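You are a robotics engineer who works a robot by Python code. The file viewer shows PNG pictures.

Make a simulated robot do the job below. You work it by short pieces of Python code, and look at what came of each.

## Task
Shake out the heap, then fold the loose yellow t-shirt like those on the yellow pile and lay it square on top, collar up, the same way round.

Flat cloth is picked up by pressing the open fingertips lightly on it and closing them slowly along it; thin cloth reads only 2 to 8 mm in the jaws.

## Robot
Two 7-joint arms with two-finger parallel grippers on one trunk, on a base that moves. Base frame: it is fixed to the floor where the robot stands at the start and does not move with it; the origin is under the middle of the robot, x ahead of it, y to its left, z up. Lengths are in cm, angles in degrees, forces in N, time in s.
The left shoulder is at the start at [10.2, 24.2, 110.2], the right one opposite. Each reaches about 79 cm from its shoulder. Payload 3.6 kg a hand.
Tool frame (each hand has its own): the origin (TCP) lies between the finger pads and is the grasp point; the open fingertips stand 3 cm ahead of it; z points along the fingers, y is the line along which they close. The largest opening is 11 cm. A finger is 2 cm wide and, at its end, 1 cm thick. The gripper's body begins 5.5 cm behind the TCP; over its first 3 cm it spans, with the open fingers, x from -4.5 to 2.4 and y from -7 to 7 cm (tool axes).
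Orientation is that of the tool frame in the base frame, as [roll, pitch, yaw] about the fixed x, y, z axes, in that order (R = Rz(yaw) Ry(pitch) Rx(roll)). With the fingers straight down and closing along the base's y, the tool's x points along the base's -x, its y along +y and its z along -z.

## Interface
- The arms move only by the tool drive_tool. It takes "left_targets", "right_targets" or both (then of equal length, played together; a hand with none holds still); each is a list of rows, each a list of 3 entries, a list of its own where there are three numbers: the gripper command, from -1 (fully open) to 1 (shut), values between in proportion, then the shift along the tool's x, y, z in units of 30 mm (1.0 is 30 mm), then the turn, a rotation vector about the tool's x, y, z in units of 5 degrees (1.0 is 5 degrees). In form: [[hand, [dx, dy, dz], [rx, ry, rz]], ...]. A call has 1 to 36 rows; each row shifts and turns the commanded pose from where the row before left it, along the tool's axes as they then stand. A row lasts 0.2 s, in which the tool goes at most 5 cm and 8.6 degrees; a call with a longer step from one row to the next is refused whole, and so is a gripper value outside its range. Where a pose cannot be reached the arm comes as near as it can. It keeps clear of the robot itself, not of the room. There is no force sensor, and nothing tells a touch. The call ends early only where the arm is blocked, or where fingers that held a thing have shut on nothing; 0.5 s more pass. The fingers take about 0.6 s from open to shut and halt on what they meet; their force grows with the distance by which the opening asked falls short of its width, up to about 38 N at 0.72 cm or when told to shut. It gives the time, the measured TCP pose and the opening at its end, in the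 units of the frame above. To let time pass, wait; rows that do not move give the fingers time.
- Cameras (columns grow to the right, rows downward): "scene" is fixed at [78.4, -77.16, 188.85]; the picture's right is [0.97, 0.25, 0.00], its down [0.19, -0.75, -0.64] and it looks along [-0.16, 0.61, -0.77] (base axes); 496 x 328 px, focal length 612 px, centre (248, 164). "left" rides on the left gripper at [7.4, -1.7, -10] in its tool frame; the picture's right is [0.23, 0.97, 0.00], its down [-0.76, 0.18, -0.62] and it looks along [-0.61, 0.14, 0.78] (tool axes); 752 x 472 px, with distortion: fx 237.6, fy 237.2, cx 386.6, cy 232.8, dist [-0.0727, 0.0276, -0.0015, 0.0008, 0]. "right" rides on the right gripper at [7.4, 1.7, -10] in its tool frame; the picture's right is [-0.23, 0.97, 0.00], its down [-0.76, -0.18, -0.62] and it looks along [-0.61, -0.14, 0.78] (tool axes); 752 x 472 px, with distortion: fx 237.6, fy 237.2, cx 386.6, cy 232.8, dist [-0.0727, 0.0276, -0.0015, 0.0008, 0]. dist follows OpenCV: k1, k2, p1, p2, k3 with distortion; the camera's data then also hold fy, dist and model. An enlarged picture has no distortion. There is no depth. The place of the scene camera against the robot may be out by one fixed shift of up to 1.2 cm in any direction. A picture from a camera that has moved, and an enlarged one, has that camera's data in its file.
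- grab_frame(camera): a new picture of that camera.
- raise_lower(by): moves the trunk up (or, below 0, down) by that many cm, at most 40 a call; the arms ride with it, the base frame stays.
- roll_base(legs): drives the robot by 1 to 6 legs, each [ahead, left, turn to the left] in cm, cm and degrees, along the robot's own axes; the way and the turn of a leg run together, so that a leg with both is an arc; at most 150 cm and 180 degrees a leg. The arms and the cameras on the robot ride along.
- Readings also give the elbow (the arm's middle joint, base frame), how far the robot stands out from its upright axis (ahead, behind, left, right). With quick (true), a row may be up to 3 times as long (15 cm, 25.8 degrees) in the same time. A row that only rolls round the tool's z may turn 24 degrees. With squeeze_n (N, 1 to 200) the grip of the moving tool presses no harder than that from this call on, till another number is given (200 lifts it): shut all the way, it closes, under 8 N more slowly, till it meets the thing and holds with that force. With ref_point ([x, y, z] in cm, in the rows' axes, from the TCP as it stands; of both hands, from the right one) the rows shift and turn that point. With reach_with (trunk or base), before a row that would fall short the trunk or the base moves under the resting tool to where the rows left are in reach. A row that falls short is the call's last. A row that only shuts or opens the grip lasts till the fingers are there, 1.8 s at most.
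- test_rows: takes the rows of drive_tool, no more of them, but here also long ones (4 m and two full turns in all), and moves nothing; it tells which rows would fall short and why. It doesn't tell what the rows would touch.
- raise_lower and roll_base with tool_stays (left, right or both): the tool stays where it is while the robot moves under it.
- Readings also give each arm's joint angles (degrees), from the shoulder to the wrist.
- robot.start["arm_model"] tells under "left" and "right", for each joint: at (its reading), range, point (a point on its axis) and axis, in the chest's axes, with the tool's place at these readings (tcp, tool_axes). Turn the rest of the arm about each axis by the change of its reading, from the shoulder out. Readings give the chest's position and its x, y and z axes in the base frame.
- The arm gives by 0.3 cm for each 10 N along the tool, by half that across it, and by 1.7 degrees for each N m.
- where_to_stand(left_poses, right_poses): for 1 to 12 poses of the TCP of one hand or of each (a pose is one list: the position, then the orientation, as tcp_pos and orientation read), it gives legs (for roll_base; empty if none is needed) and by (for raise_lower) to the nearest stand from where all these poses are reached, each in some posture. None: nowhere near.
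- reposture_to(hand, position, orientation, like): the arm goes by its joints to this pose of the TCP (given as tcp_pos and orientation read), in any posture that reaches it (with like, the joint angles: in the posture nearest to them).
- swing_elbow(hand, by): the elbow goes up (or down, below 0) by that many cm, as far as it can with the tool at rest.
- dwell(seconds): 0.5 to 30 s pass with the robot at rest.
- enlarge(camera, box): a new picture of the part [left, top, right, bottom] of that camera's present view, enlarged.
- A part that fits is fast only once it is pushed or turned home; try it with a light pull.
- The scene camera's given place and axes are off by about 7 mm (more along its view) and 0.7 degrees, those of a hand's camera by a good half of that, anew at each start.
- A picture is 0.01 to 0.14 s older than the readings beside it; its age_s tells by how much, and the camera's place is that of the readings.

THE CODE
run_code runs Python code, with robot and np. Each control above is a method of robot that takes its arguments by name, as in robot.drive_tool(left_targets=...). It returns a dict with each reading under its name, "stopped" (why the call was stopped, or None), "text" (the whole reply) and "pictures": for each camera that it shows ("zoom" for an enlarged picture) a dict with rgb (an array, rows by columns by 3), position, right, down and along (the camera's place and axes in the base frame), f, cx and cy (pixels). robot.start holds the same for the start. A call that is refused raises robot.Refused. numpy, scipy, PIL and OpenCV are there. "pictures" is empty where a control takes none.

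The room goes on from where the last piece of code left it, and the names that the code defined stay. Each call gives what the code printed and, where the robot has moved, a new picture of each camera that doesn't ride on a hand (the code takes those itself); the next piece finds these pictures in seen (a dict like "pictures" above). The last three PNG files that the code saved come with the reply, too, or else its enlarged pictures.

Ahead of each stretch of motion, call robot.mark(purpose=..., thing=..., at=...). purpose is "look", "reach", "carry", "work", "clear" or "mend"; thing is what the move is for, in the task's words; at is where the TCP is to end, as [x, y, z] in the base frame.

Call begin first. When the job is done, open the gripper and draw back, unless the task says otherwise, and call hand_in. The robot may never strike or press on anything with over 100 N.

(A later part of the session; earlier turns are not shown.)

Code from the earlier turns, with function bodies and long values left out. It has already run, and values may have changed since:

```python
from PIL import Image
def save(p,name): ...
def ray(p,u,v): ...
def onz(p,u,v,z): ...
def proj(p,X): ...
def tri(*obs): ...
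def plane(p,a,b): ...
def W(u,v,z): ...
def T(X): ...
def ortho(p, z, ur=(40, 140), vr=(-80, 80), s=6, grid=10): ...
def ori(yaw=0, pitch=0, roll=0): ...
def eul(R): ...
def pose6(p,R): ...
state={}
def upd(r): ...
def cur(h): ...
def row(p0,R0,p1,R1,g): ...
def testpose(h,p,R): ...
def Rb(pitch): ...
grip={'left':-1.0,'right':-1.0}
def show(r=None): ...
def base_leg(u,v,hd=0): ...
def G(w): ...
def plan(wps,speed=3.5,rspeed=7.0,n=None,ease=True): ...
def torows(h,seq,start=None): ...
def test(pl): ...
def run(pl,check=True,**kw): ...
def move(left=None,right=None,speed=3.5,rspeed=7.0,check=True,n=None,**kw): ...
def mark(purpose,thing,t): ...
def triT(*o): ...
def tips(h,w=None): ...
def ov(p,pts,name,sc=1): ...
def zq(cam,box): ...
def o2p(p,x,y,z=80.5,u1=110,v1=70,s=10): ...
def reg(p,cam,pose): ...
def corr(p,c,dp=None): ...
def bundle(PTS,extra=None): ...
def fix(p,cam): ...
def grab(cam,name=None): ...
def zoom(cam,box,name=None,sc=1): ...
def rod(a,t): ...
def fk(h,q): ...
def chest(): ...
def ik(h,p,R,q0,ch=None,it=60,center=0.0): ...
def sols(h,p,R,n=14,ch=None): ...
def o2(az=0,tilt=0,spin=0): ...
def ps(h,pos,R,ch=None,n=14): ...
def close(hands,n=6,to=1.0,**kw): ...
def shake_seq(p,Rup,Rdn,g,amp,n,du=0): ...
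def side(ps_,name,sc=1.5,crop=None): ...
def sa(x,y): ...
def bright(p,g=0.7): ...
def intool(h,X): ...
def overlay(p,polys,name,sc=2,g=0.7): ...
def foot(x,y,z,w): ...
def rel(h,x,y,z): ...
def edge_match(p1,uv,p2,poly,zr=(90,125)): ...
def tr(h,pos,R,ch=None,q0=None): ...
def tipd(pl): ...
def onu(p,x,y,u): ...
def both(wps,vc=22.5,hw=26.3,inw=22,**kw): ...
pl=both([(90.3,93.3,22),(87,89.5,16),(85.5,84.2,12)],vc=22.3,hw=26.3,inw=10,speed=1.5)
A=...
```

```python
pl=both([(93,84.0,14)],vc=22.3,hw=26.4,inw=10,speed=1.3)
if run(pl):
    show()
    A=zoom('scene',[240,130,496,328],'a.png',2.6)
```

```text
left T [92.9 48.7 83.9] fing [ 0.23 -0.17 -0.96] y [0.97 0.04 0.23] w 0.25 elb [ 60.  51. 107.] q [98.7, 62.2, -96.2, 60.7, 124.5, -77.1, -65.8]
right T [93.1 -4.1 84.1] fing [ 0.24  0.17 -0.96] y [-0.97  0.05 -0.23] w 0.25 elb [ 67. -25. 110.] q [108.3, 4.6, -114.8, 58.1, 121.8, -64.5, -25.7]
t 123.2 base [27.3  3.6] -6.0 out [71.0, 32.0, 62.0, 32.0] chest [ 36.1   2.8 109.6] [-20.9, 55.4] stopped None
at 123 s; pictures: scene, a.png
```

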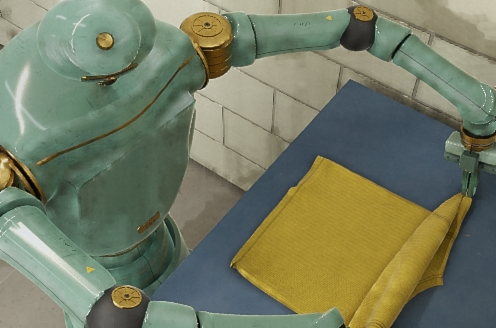

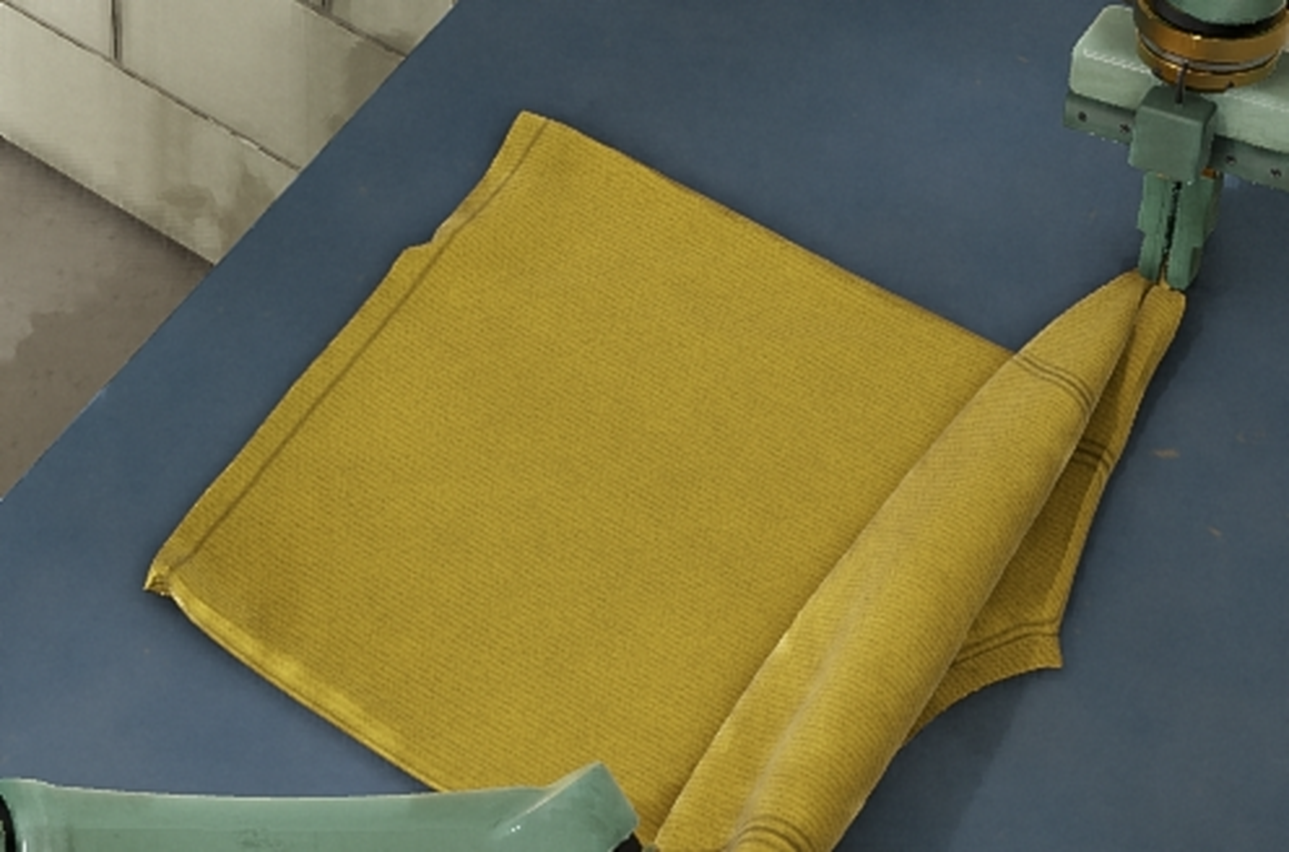

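```python
S=grab('scene');ortho(A,80.5,ur=(48,112),vr=(-12,56),s=14,grid=5).save('a.png')
B=zoom('scene',[220,235,303,290],'b.png',2)
B2=zoom('scene',[265,150,348,205],'c.png',2)
```

```text
at 123 s; pictures: a.png, b.png, c.png
```

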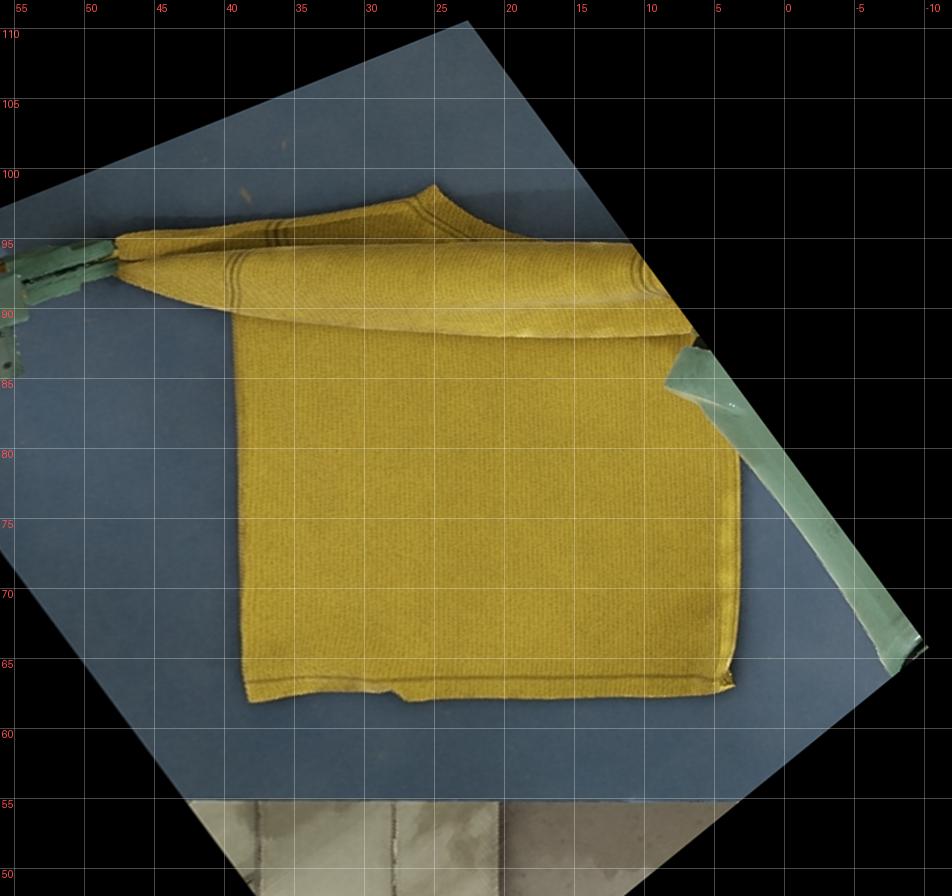

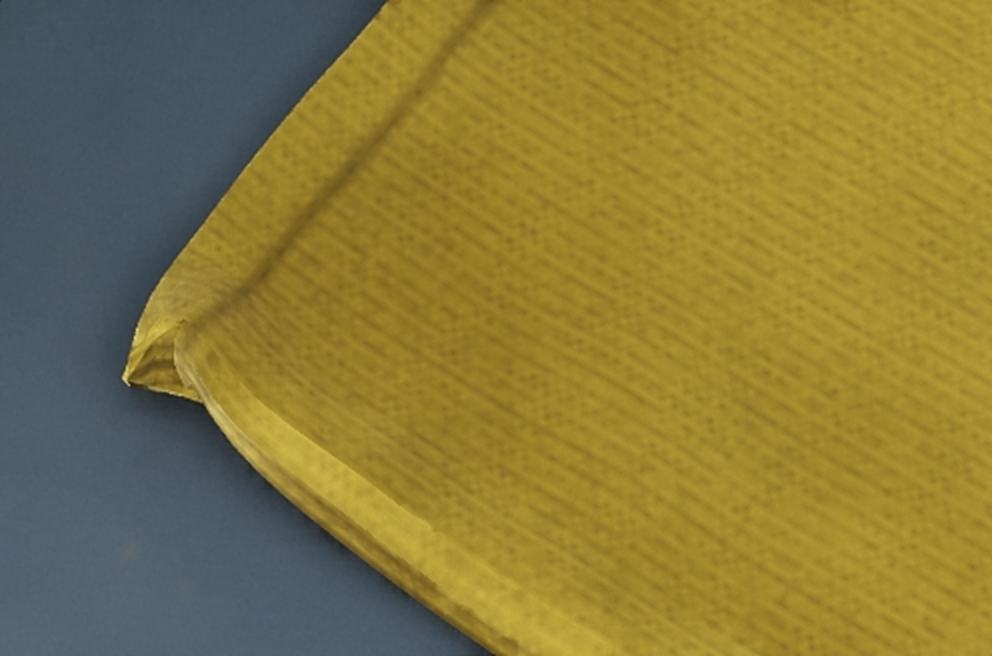

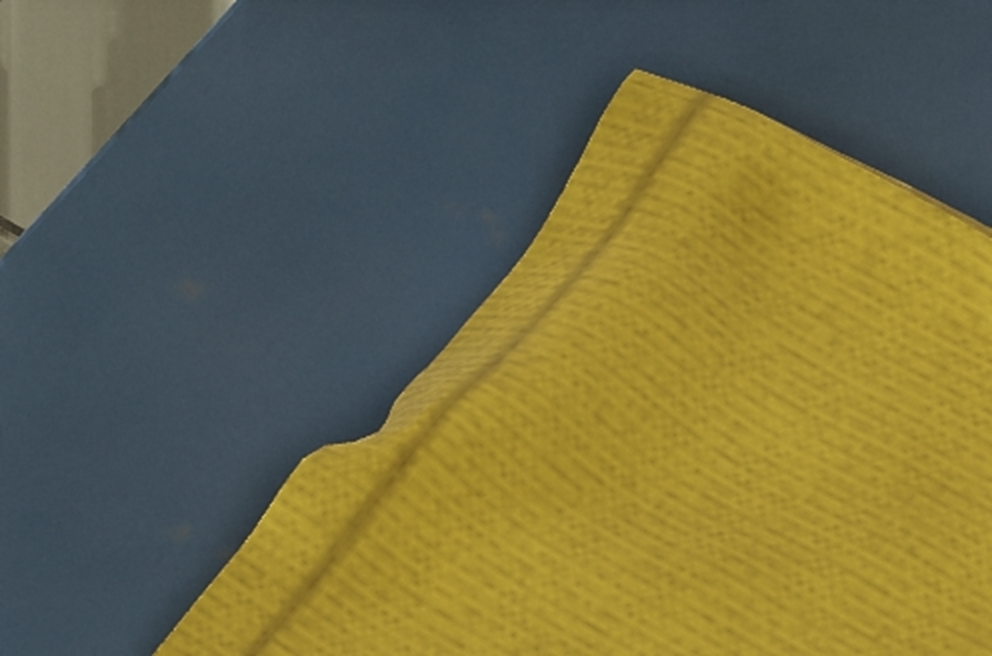

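```python
mark('mend','lay the loose yellow t-shirt flat',(93.5,48.5,84.2))
pl=both([(92.5,90,18),(94,96.5,28),(99.5,96.6,35),(99.6,95.6,35)],vc=22.3,hw=26.2,inw=11,speed=2.0)
t1=test(pl);print(t1)
if run(pl):
    pl=both([(98.8,93.3,31),(95.3,89.5,24),(93.3,84.3,17)],vc=22.3,hw=26.3,inw=10,speed=1.5)
    run(pl);show()
    A=zoom('scene',[240,130,496,328],'a.png',2.6);Rp=grab('right','r.png')
```

```text
every row is in reach
left T [93.4 48.5 84.3] fing [ 0.3  -0.17 -0.94] y [0.95 0.05 0.3 ] w 0.25 elb [ 59.  52. 107.] q [97.0, 64.3, -93.1, 64.3, 120.6, -72.8, -65.5]
right T [93.3 -4.  84.2] fing [ 0.3   0.17 -0.94] y [-0.95  0.05 -0.29] w 0.25 elb [ 67. -25. 111.] q [109.5, 5.6, -115.9, 62.1, 116.2, -60.3, -22.0]
t 129.0 base [27.3  3.6] -6.0 out [70.0, 32.0, 62.0, 32.0] chest [ 36.1   2.8 109.6] [-20.9, 55.4] stopped None
at 129 s; pictures: scene, a.png, r.png
```

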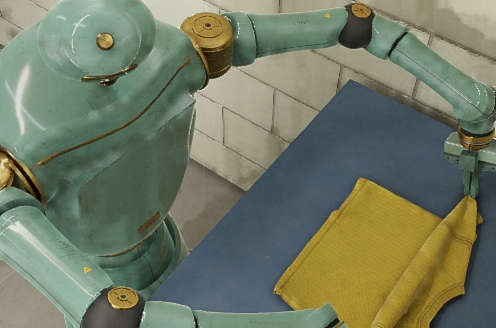

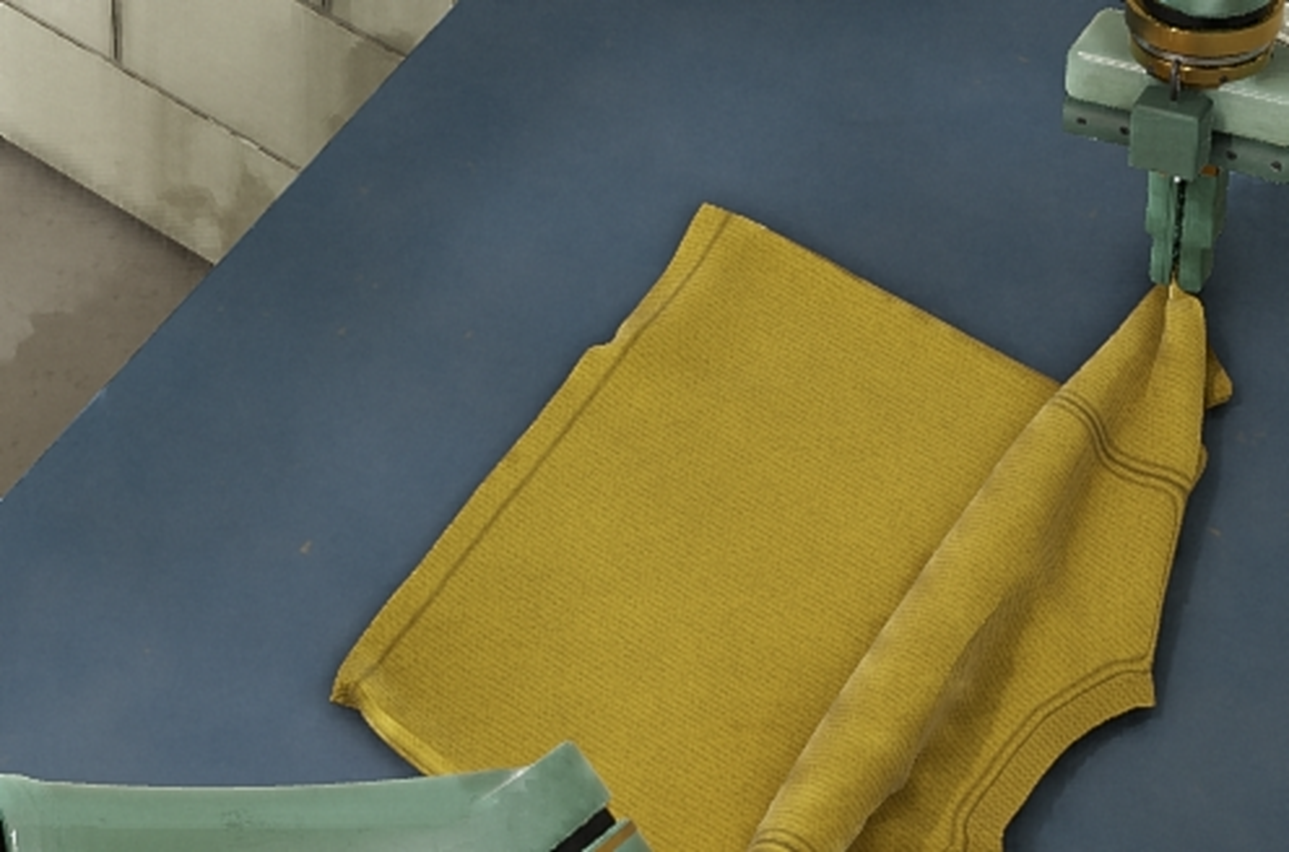

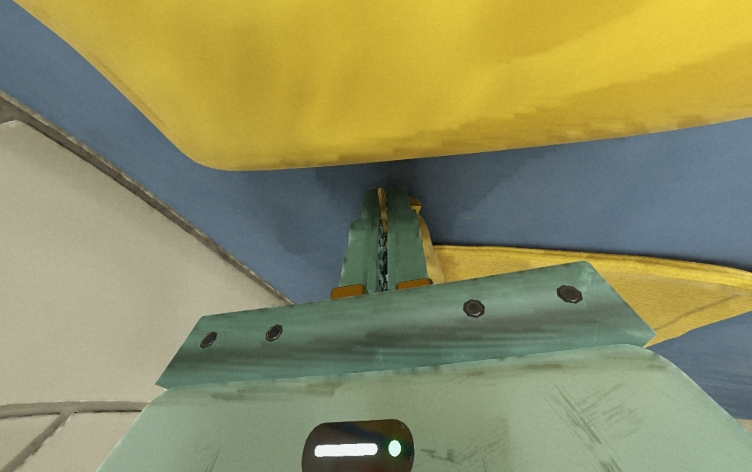

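```python
def seqcat(h,pre,pl):
    return {k:(pre if k==h else [(*cur(k),grip[k])]*len(pre))+v for k,v in pl.items()}
def release_rows(h,w=2.5,dz=0.15,n=3):
    p,R=cur(h);return [(p+np.array([0,0,dz*(i+1)/n]),R,G(w)) for i in range(n)]
mark('reach','hem of the loose yellow t-shirt',(73.8,21,83))
pre=release_rows('right',2.5,0.4)
g0=grip['right'];grip['right']=G(2.5)
pl=plan({'right':[((92.5,-3.5,90),ori(90,15,8),G(3)),((80,2,95),ori(90,4,2),G(6))]},speed=3.0)
pl=seqcat('right',pre,pl);grip['right']=g0
if run(pl):
    show()
    r=upd(robot.roll_base(legs=[base_leg(21.5,15,0)],tool_stays='left'));show()
    A=zoom('scene',[240,130,496,328],'a.png',2.6);Rp=grab('right','r.png')
```

```text
left T [93.3 48.5 84.3] fing [ 0.3  -0.17 -0.94] y [0.95 0.05 0.3 ] w 0.25 elb [ 59.  52. 107.] q [96.8, 64.4, -93.2, 64.4, 120.6, -72.6, -65.5]
right T [80.1  1.9 95.2] fing [ 0.06  0.04 -1.  ] y [-1.    0.   -0.06] w 6.05 elb [ 64. -23. 121.] q [128.4, 2.1, -113.6, 81.7, 140.1, -82.8, -1.1]
t 131.9 base [27.3  3.6] -6.0 out [65.0, 32.0, 62.0, 31.0] chest [ 36.1   2.8 109.7] [-20.9, 55.4] stopped None
left T [93.3 48.4 84.2] fing [ 0.29 -0.17 -0.94] y [0.96 0.06 0.29] w 0.25 elb [ 59.  54. 106.] q [99.0, 34.7, -95.6, 46.3, 120.5, -73.4, -58.6]
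right T [74.1 18.6 95.1] fing [ 0.06  0.04 -1.  ] y [-0.99 -0.1  -0.06] w 6.05 elb [ 61.  -8. 121.] q [128.5, 2.2, -113.6, 81.9, 140.1, -82.8, -1.1]
t 135.2 base [21.4 14.8] 0.3 out [76.0, 31.0, 46.0, 31.0] chest [ 30.2  14.9 109.6] [-20.9, 55.4] stopped None
at 135 s; pictures: scene, a.png, r.png
```

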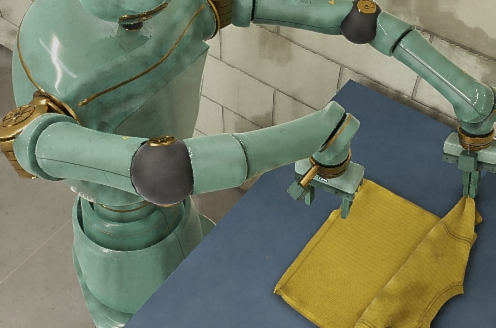

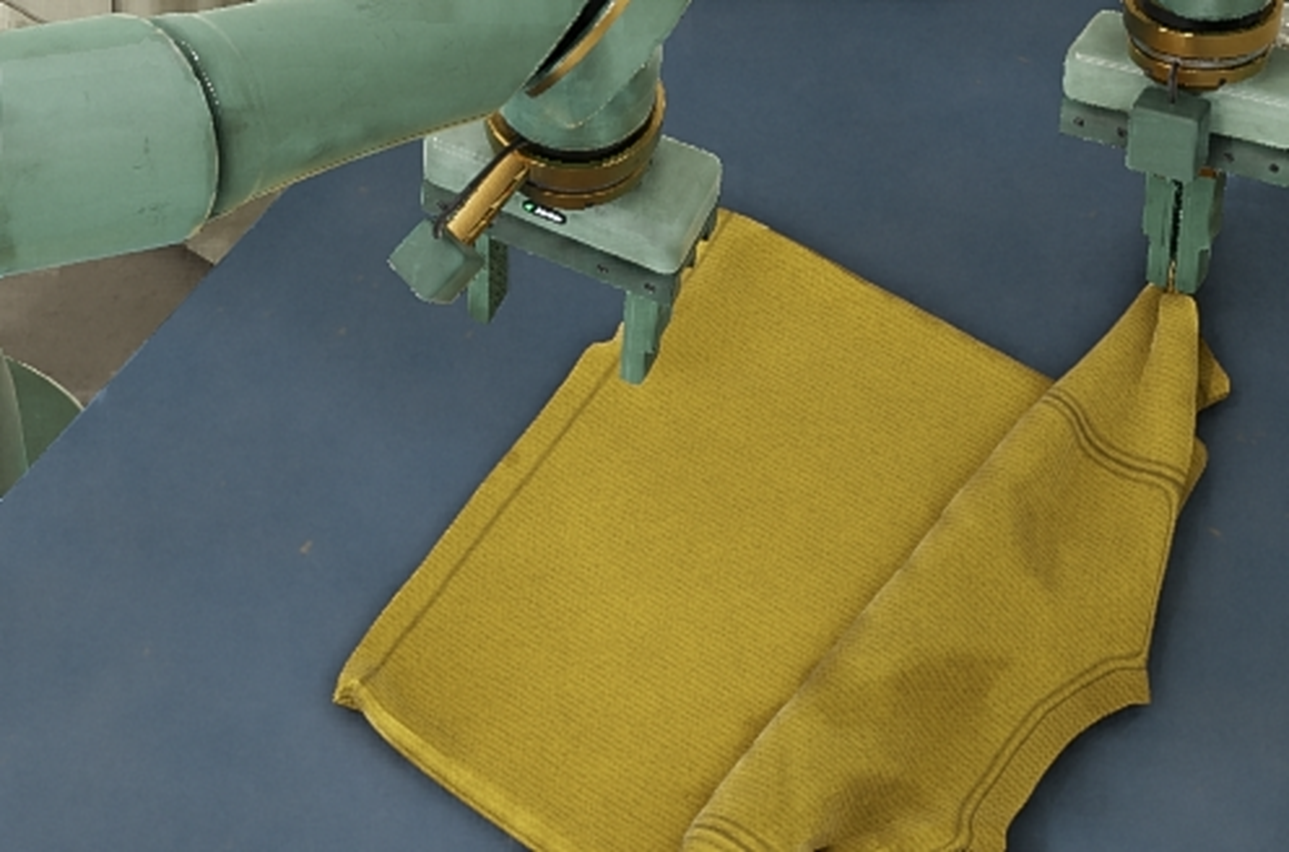

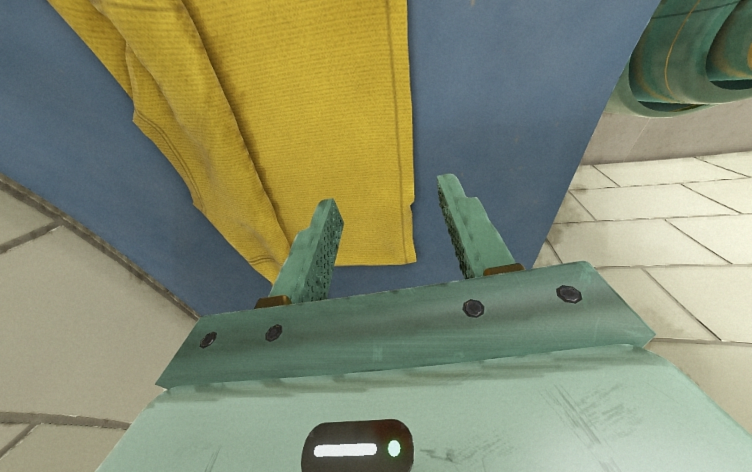

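```python
a=ortho(A,80.4,ur=(60,112),vr=(-5,52),s=12,grid=5);b=ortho(Rp,80.4,ur=(60,112),vr=(-5,52),s=12,grid=5)
c=Image.new('RGB',(a.width*2,a.height));c.paste(a,(0,0));c.paste(b,(a.width,0));c.save('a.png')
print(triT((A,590/2.6,346/2.6),(Rp,414,202)))
```

```text
(array([72.66, 27.1 , 80.65]), [0.11, 0.11])
at 135 s; pictures: a.png
```

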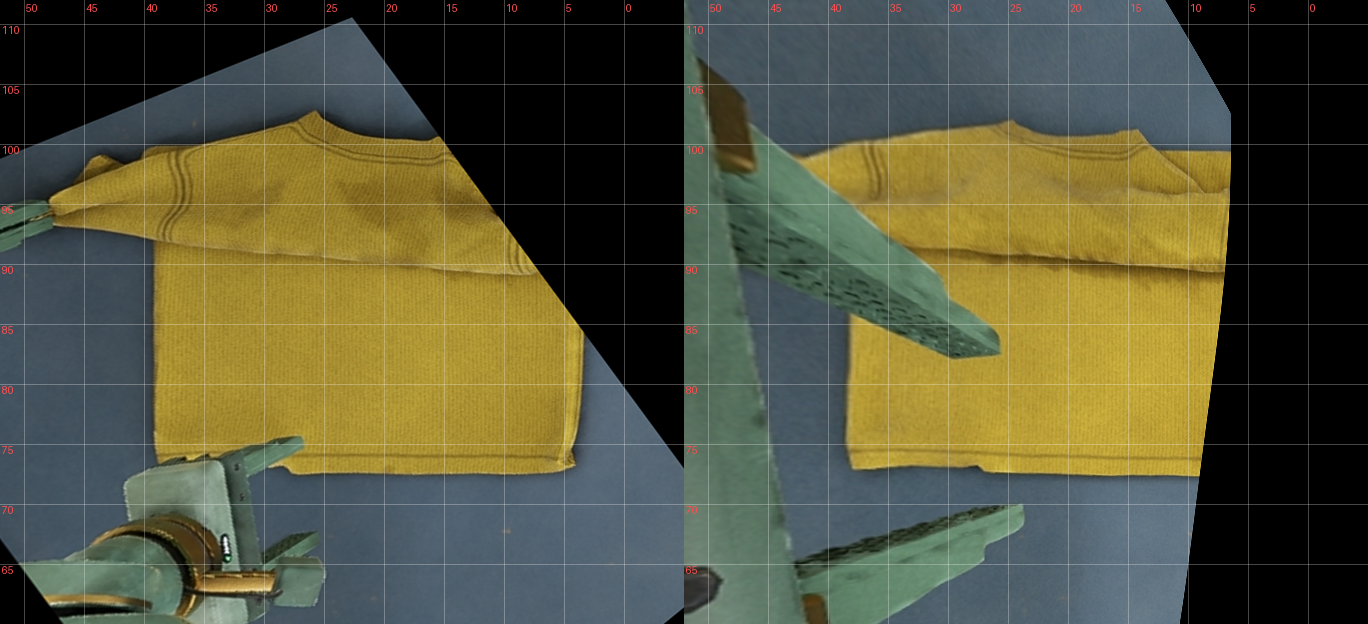

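```python
mark('reach','hem of the loose yellow t-shirt',(74.5,21,83))
move(right=[((74.5,21,86),ori(90,0,0),G(6)),((74.5,21,83.0),None)],speed=2.2);show()
print(state['right_tcp_pos'])
Rp=grab('right','r.png');C=zoom('right',[300,130,480,260],'a.png',1.5)
```

```text
left T [93.3 48.4 84.3] fing [ 0.29 -0.17 -0.94] y [0.96 0.06 0.29] w 0.25 elb [ 59.  55. 106.] q [99.0, 34.7, -95.6, 46.4, 120.5, -73.4, -58.6]
right T [74.5 21.  83. ] fing [ 0. -0. -1.] y [-1.  0. -0.] w 6.08 elb [ 63.  -3. 113.] q [114.6, -7.0, -120.5, 70.4, 133.8, -76.4, 1.3]
t 137.4 base [21.4 14.8] 0.2 out [76.0, 31.0, 46.0, 30.0] chest [ 30.2  14.9 109.6] [-20.9, 55.4] stopped None
[77.05, -7.1, 83.01]
at 137 s; pictures: scene, r.png, a.png
```

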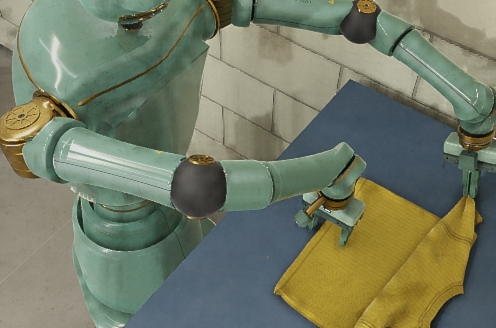

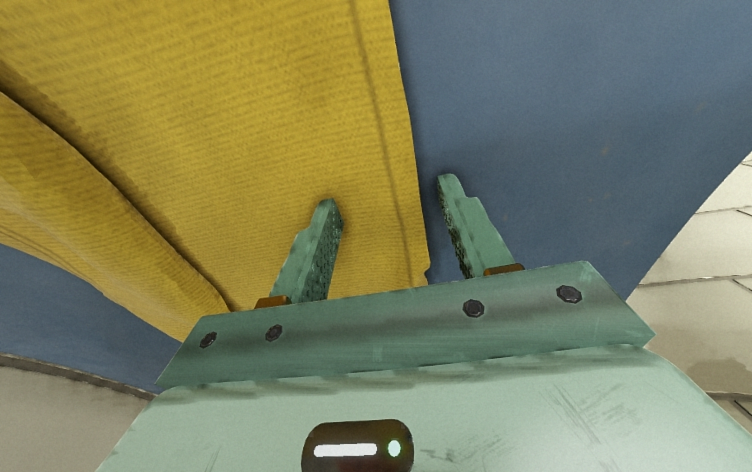

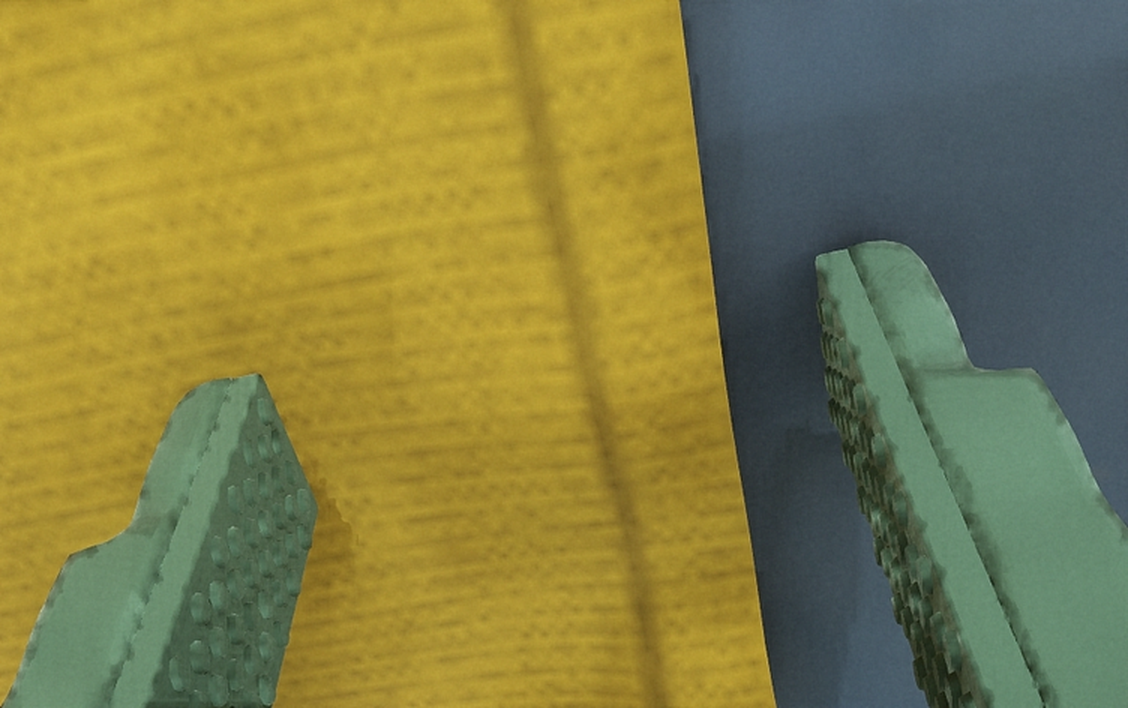

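```python
r=upd(robot.drive_tool(right_targets=[[G(6),[0,0,0.4/3],[0,0,0]]]));print(state['right_tcp_pos'],state['right_orientation'],state['right_grip_width'],r['stopped'])
C=zoom('right',[300,130,480,260],'a.png',1.5)
```

```text
[77.03, -7.09, 82.89] [-179.6, 0.0, -111.2] 6.05 None
at 138 s; pictures: scene, a.png
```

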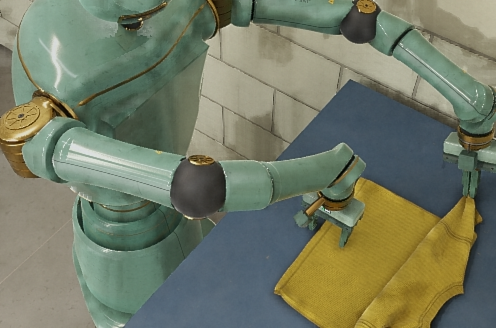

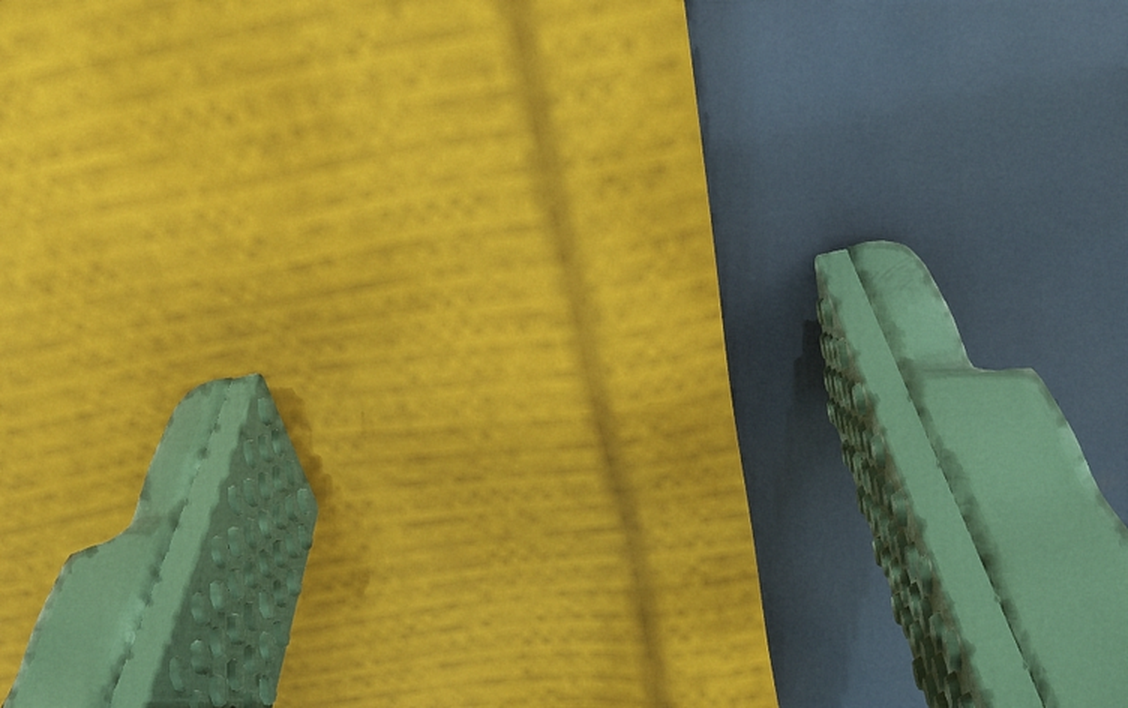

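```python
def pinch(hands,n=5,up=0.0):
    rows={}
    for h in hands:
        g0=grip[h];p,R=cur(h);d=R.T@np.array([0,0,up])/3
        rows[h+'_targets']=[[float(g0+(1-g0)*(i+1)/n),[0,0,0],[0,0,0]] for i in range(n)]
        grip[h]=1.0
    r=upd(robot.drive_tool(**rows));return r
t0=state['time'];pinch(['right']);show();print(state['right_tcp_pos'],state['time']-t0)
C=zoom('right',[300,130,480,290],'a.png',1.5)
```

```text
left T [93.3 48.4 84.3] fing [ 0.29 -0.17 -0.94] y [0.96 0.06 0.29] w 0.25 elb [ 59.  55. 106.] q [99.0, 34.7, -95.6, 46.3, 120.5, -73.4, -58.6]
right T [74.5 21.  82.9] fing [ 0. -0. -1.] y [-1.  0. -0.] w 0.35 elb [ 63.  -3. 113.] q [114.2, -7.0, -120.2, 69.9, 133.6, -76.6, 1.2]
t 140.7 base [21.4 14.8] 0.3 out [76.0, 31.0, 46.0, 30.0] chest [ 30.2  14.9 109.6] [-20.9, 55.4] stopped None
[77.12, -7.1, 82.93] 2.799999999999983
at 141 s; pictures: scene, a.png
```

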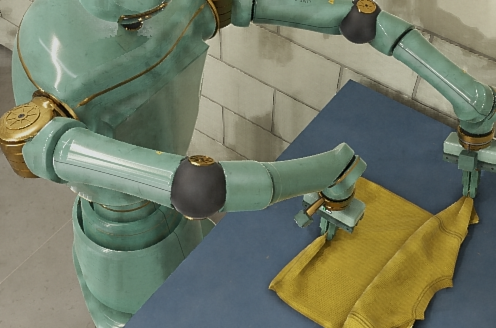

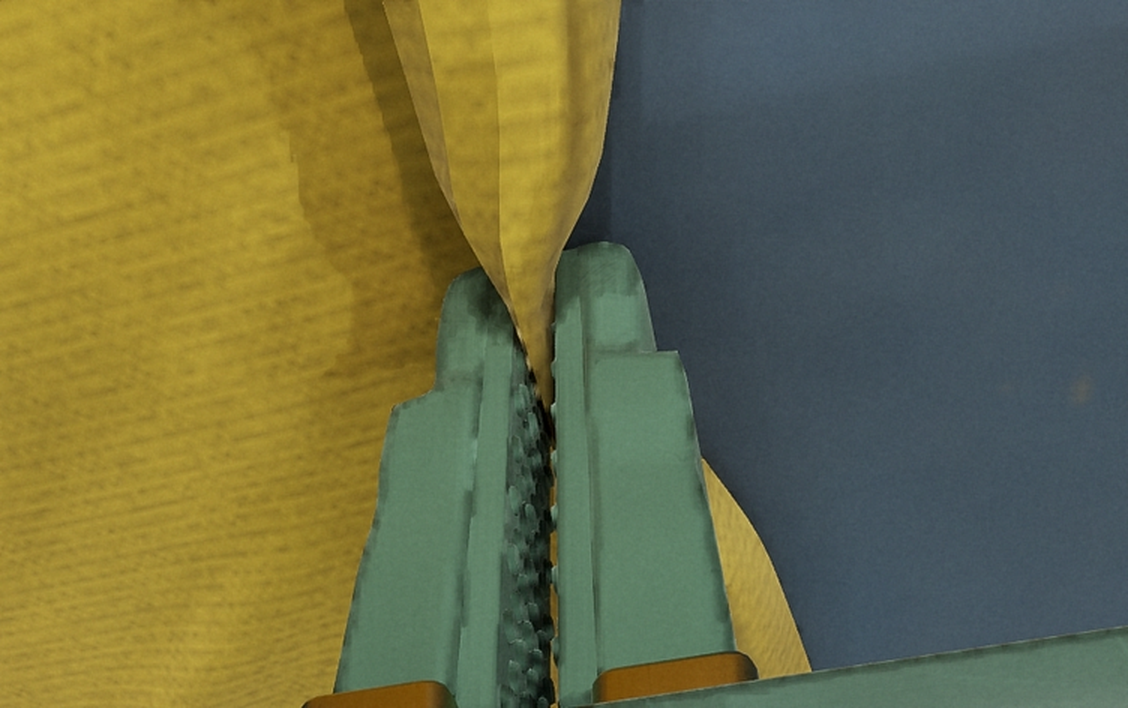

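```python
A=zoom('scene',[340,190,496,328],'b.png',2.6);Rp=grab('right')
a=ortho(A,81.5,ur=(80,112),vr=(5,52),s=20,grid=5);a.save('a.png')
```

```text
at 141 s; pictures: b.png, a.png
```

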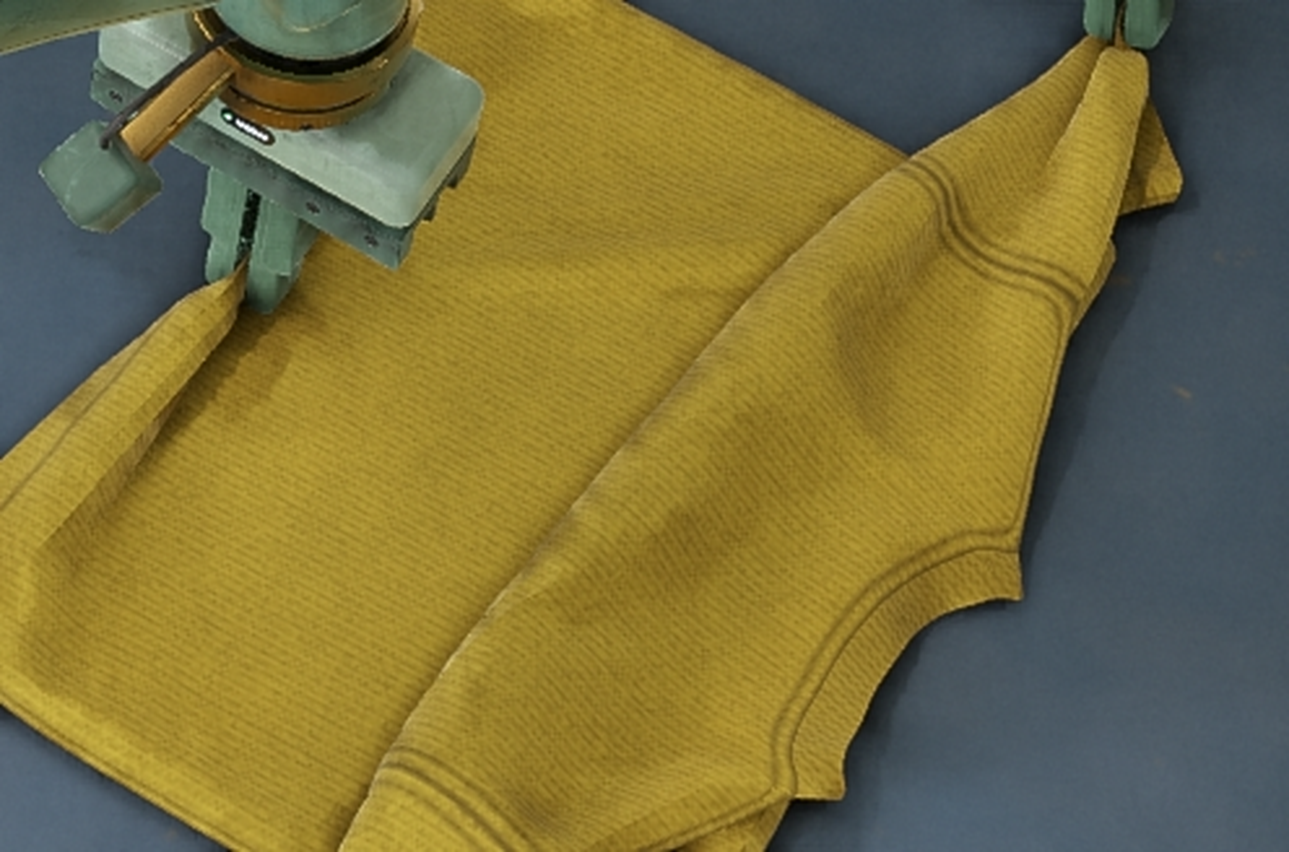

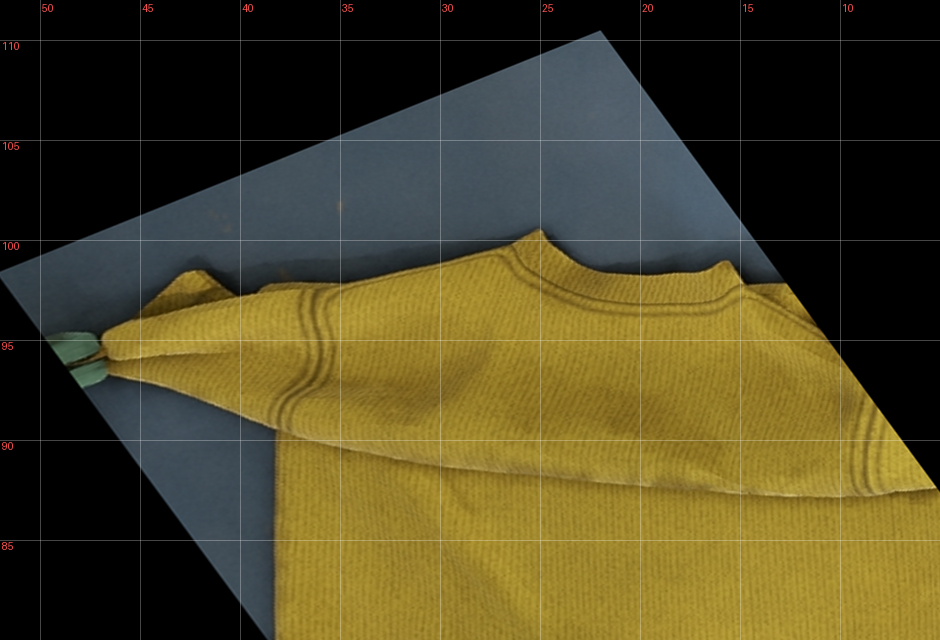

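```python
def tcp_for(contact,R,xs=None):
    # TCP (table frame) such that the lowest fingertip edge is at contact
    xs=(1 if R[2,0]<-0.02 else (-1 if R[2,0]>0.02 else 0)) if xs is None else xs
    return tuple(T(W(*contact)-R@np.array([xs*0.9,0,3.0])))
Rl=ori(0,35,0);tl=tcp_for((98.7,25.3,79.9),Rl);print(tl)
Rr=ori(90,20,12);trr=tuple(T(W(74.5,21,80.6)-Rr@np.array([0,0,3.])));print(trr)
mark('reach','collar of the loose yellow t-shirt',tl)
pre=release_rows('left',2.5,0.4);grip['left']=G(2.5)
pl=plan({'left':[((93,47.5,90),ori(-82,20,-8),G(3)),((94,36,92),ori(-40,30,-3),G(4)),((tl[0]-1.5,tl[1],89),Rl,G(4))],
         'right':[(trr,Rr),(None,None),(None,None)]},speed=3.0,rspeed=7)
grip['left']=1.0
pl=seqcat('left',pre,pl)
if run(pl):
    show()
    Lp=grab('left','l.png');D=zoom('left',[270,60,510,220],'a.png',1.6)
```

```text
(np.float64(97.71650753080695), np.float64(25.299999999999997), np.float64(82.87367492558292))
(np.float64(73.47393957002299), np.float64(20.413880755090286), np.float64(83.35747424734699))
left T [96.3 25.3 89. ] fing [ 0.57 -0.   -0.82] y [-0.  1. -0.] w 3.98 elb [ 63.  43. 111.] q [109.4, 11.5, -111.9, 58.4, 92.7, -61.6, 74.1]
right T [73.5 20.4 83. ] fing [ 0.34  0.2  -0.92] y [-0.94  0.07 -0.33] w 0.35 elb [ 62.  -6. 118.] q [123.7, -1.9, -128.7, 96.5, 93.8, -47.4, 29.2]
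t 145.3 base [21.4 14.8] 0.2 out [77.0, 31.0, 35.0, 30.0] chest [ 30.2  14.9 109.6] [-20.9, 55.4] stopped None
at 146 s; pictures: scene, l.png, a.png
```

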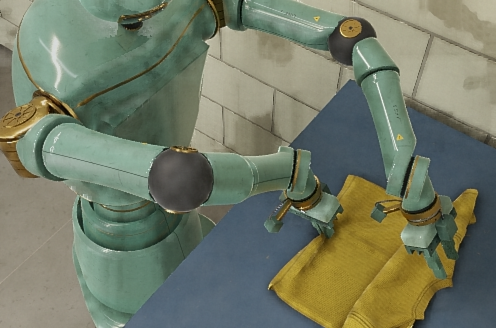

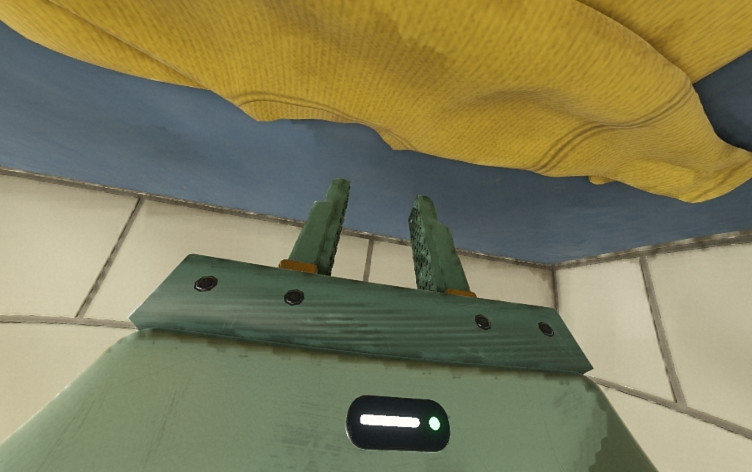

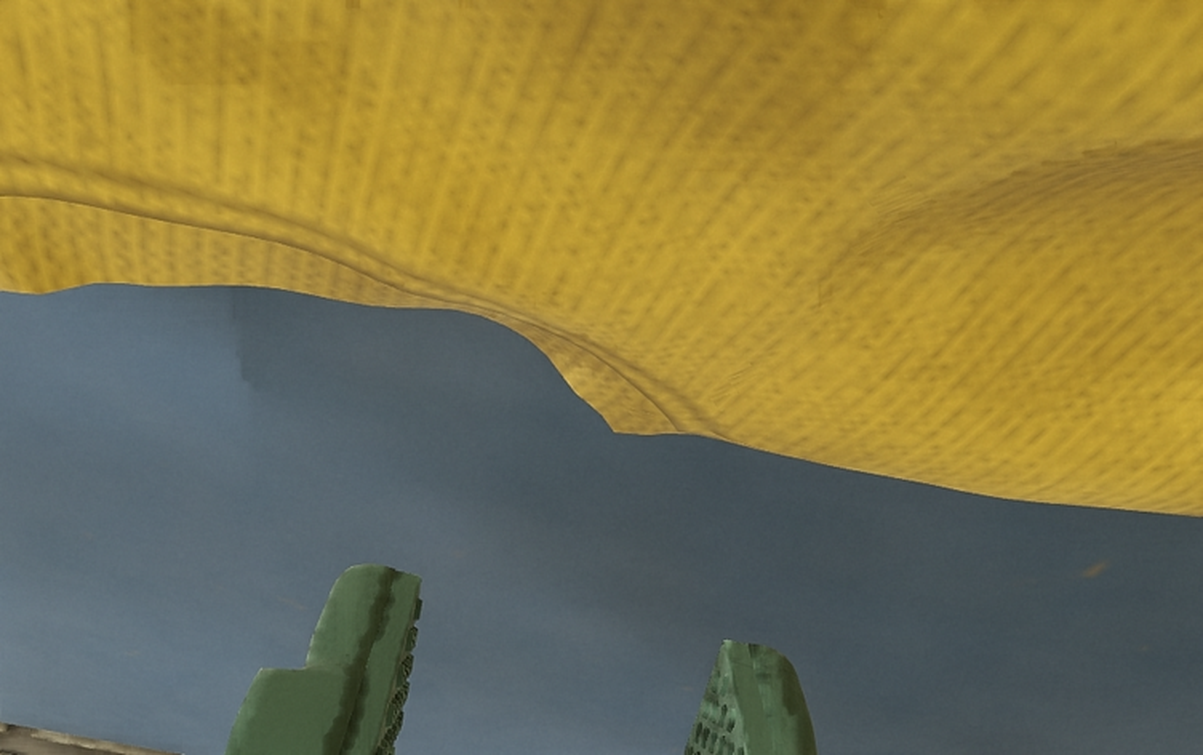

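```python
A2=zoom('scene',[390,250,490,328],'b.png',2.4)
print(triT((D,614/1.6,432/1.6),(A,1021/2.6,598/2.6)))
a=ortho(Lp,81.3,ur=(85,108),vr=(8,52),s=24,grid=5);a.save('a.png')
```

```text
(array([100.58,  25.85,  80.39]), [0.12, 0.12])
at 146 s; pictures: b.png, a.png
```

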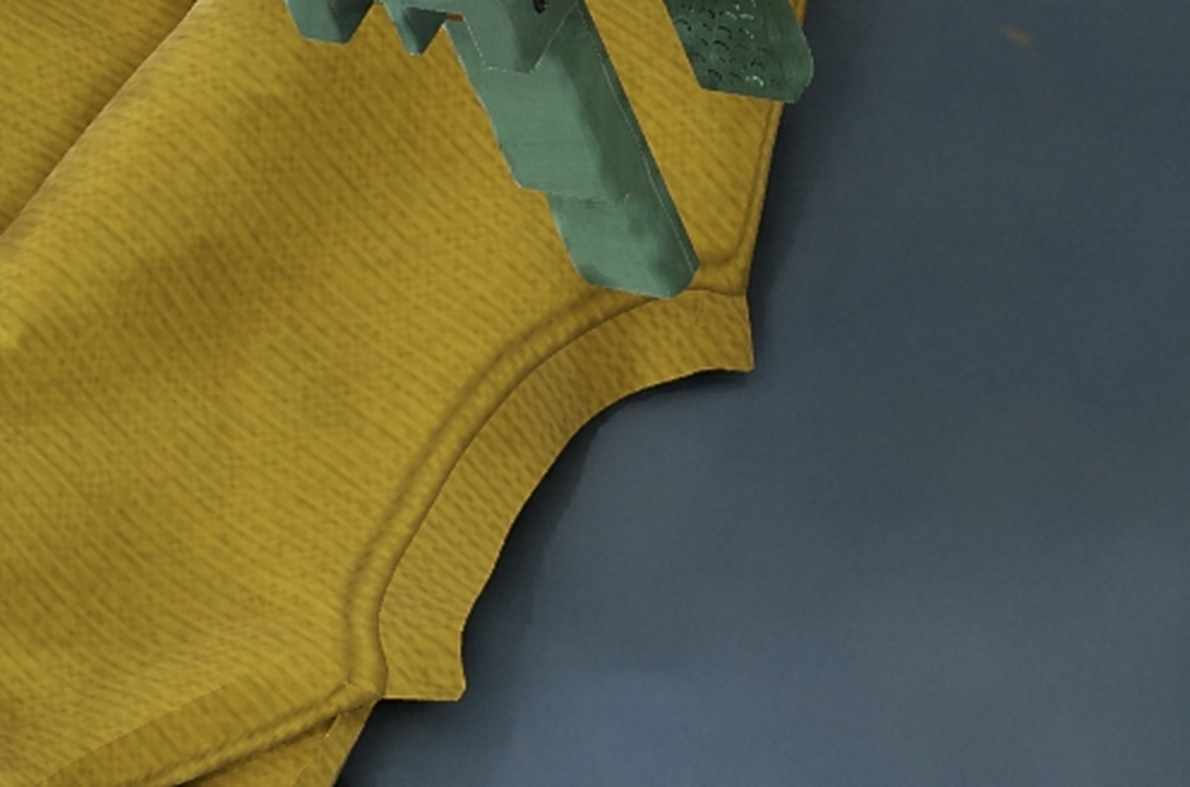

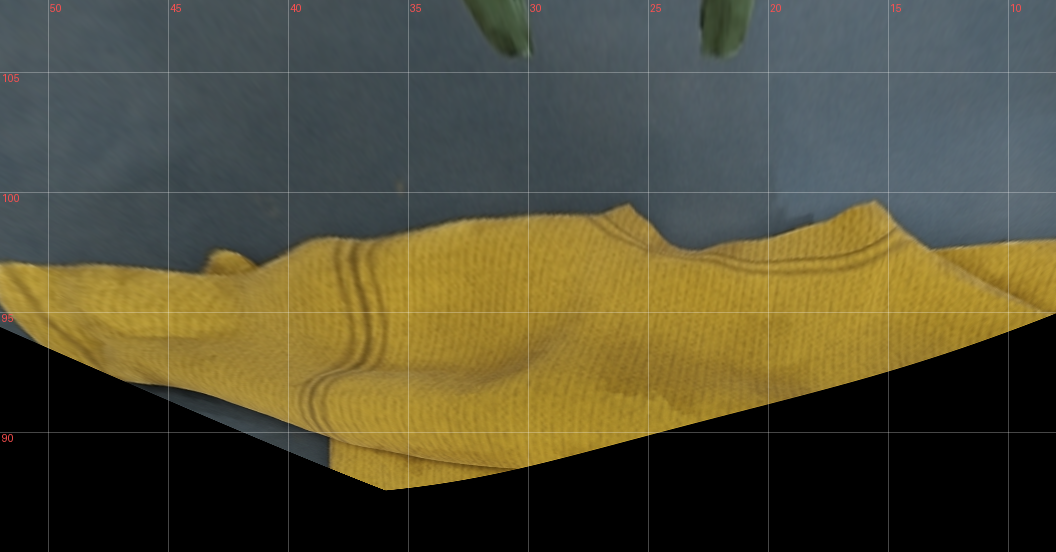

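```python
tl=tcp_for((98.7,26.0,79.65),Rl)
move(left=[((tl[0],tl[1],85),Rl,G(4.5)),(tl,None)],speed=2.0);show();print(tl,state['left_tcp_pos'])
zL=state['left_tcp_pos'][2]-tl[2];print('press',zL)
if zL>0.08:
    pinch(['left'],4);show()
D=zoom('left',[270,100,510,260],'a.png',1.5)
```

```text
left T [97.7 26.  83.4] fing [ 0.58  0.01 -0.81] y [-0.    1.    0.01] w 4.38 elb [ 63.  41. 107.] q [102.5, 7.6, -113.9, 47.8, 89.9, -54.2, 68.4]
right T [73.4 20.4 83.1] fing [ 0.34  0.2  -0.92] y [-0.94  0.07 -0.33] w 0.35 elb [ 62.  -6. 118.] q [123.7, -1.9, -128.7, 96.5, 93.7, -47.4, 29.2]
t 147.0 base [21.4 14.8] 0.3 out [79.0, 31.0, 33.0, 31.0] chest [ 30.   14.8 109.6] [-20.9, 55.4] stopped None
(np.float64(97.71650753080695), np.float64(25.999999999999996), np.float64(82.62367492558292)) [100.56, -10.71, 83.41]
press 0.7863250744170784
left T [97.8 26.2 83.4] fing [ 0.58  0.01 -0.81] y [-0.01  1.    0.01] w 0.35 elb [ 63.  41. 107.] q [102.6, 7.8, -113.8, 48.1, 89.7, -54.2, 68.6]
right T [73.3 20.4 83.1] fing [ 0.34  0.2  -0.92] y [-0.94  0.07 -0.33] w 0.35 elb [ 62.  -6. 118.] q [123.8, -1.9, -128.7, 96.7, 93.6, -47.4, 29.3]
t 153.8 base [21.4 14.8] 0.3 out [79.0, 31.0, 33.0, 30.0] chest [ 30.1  14.8 109.6] [-20.9, 55.4] stopped None
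at 154 s; pictures: scene, a.png
```

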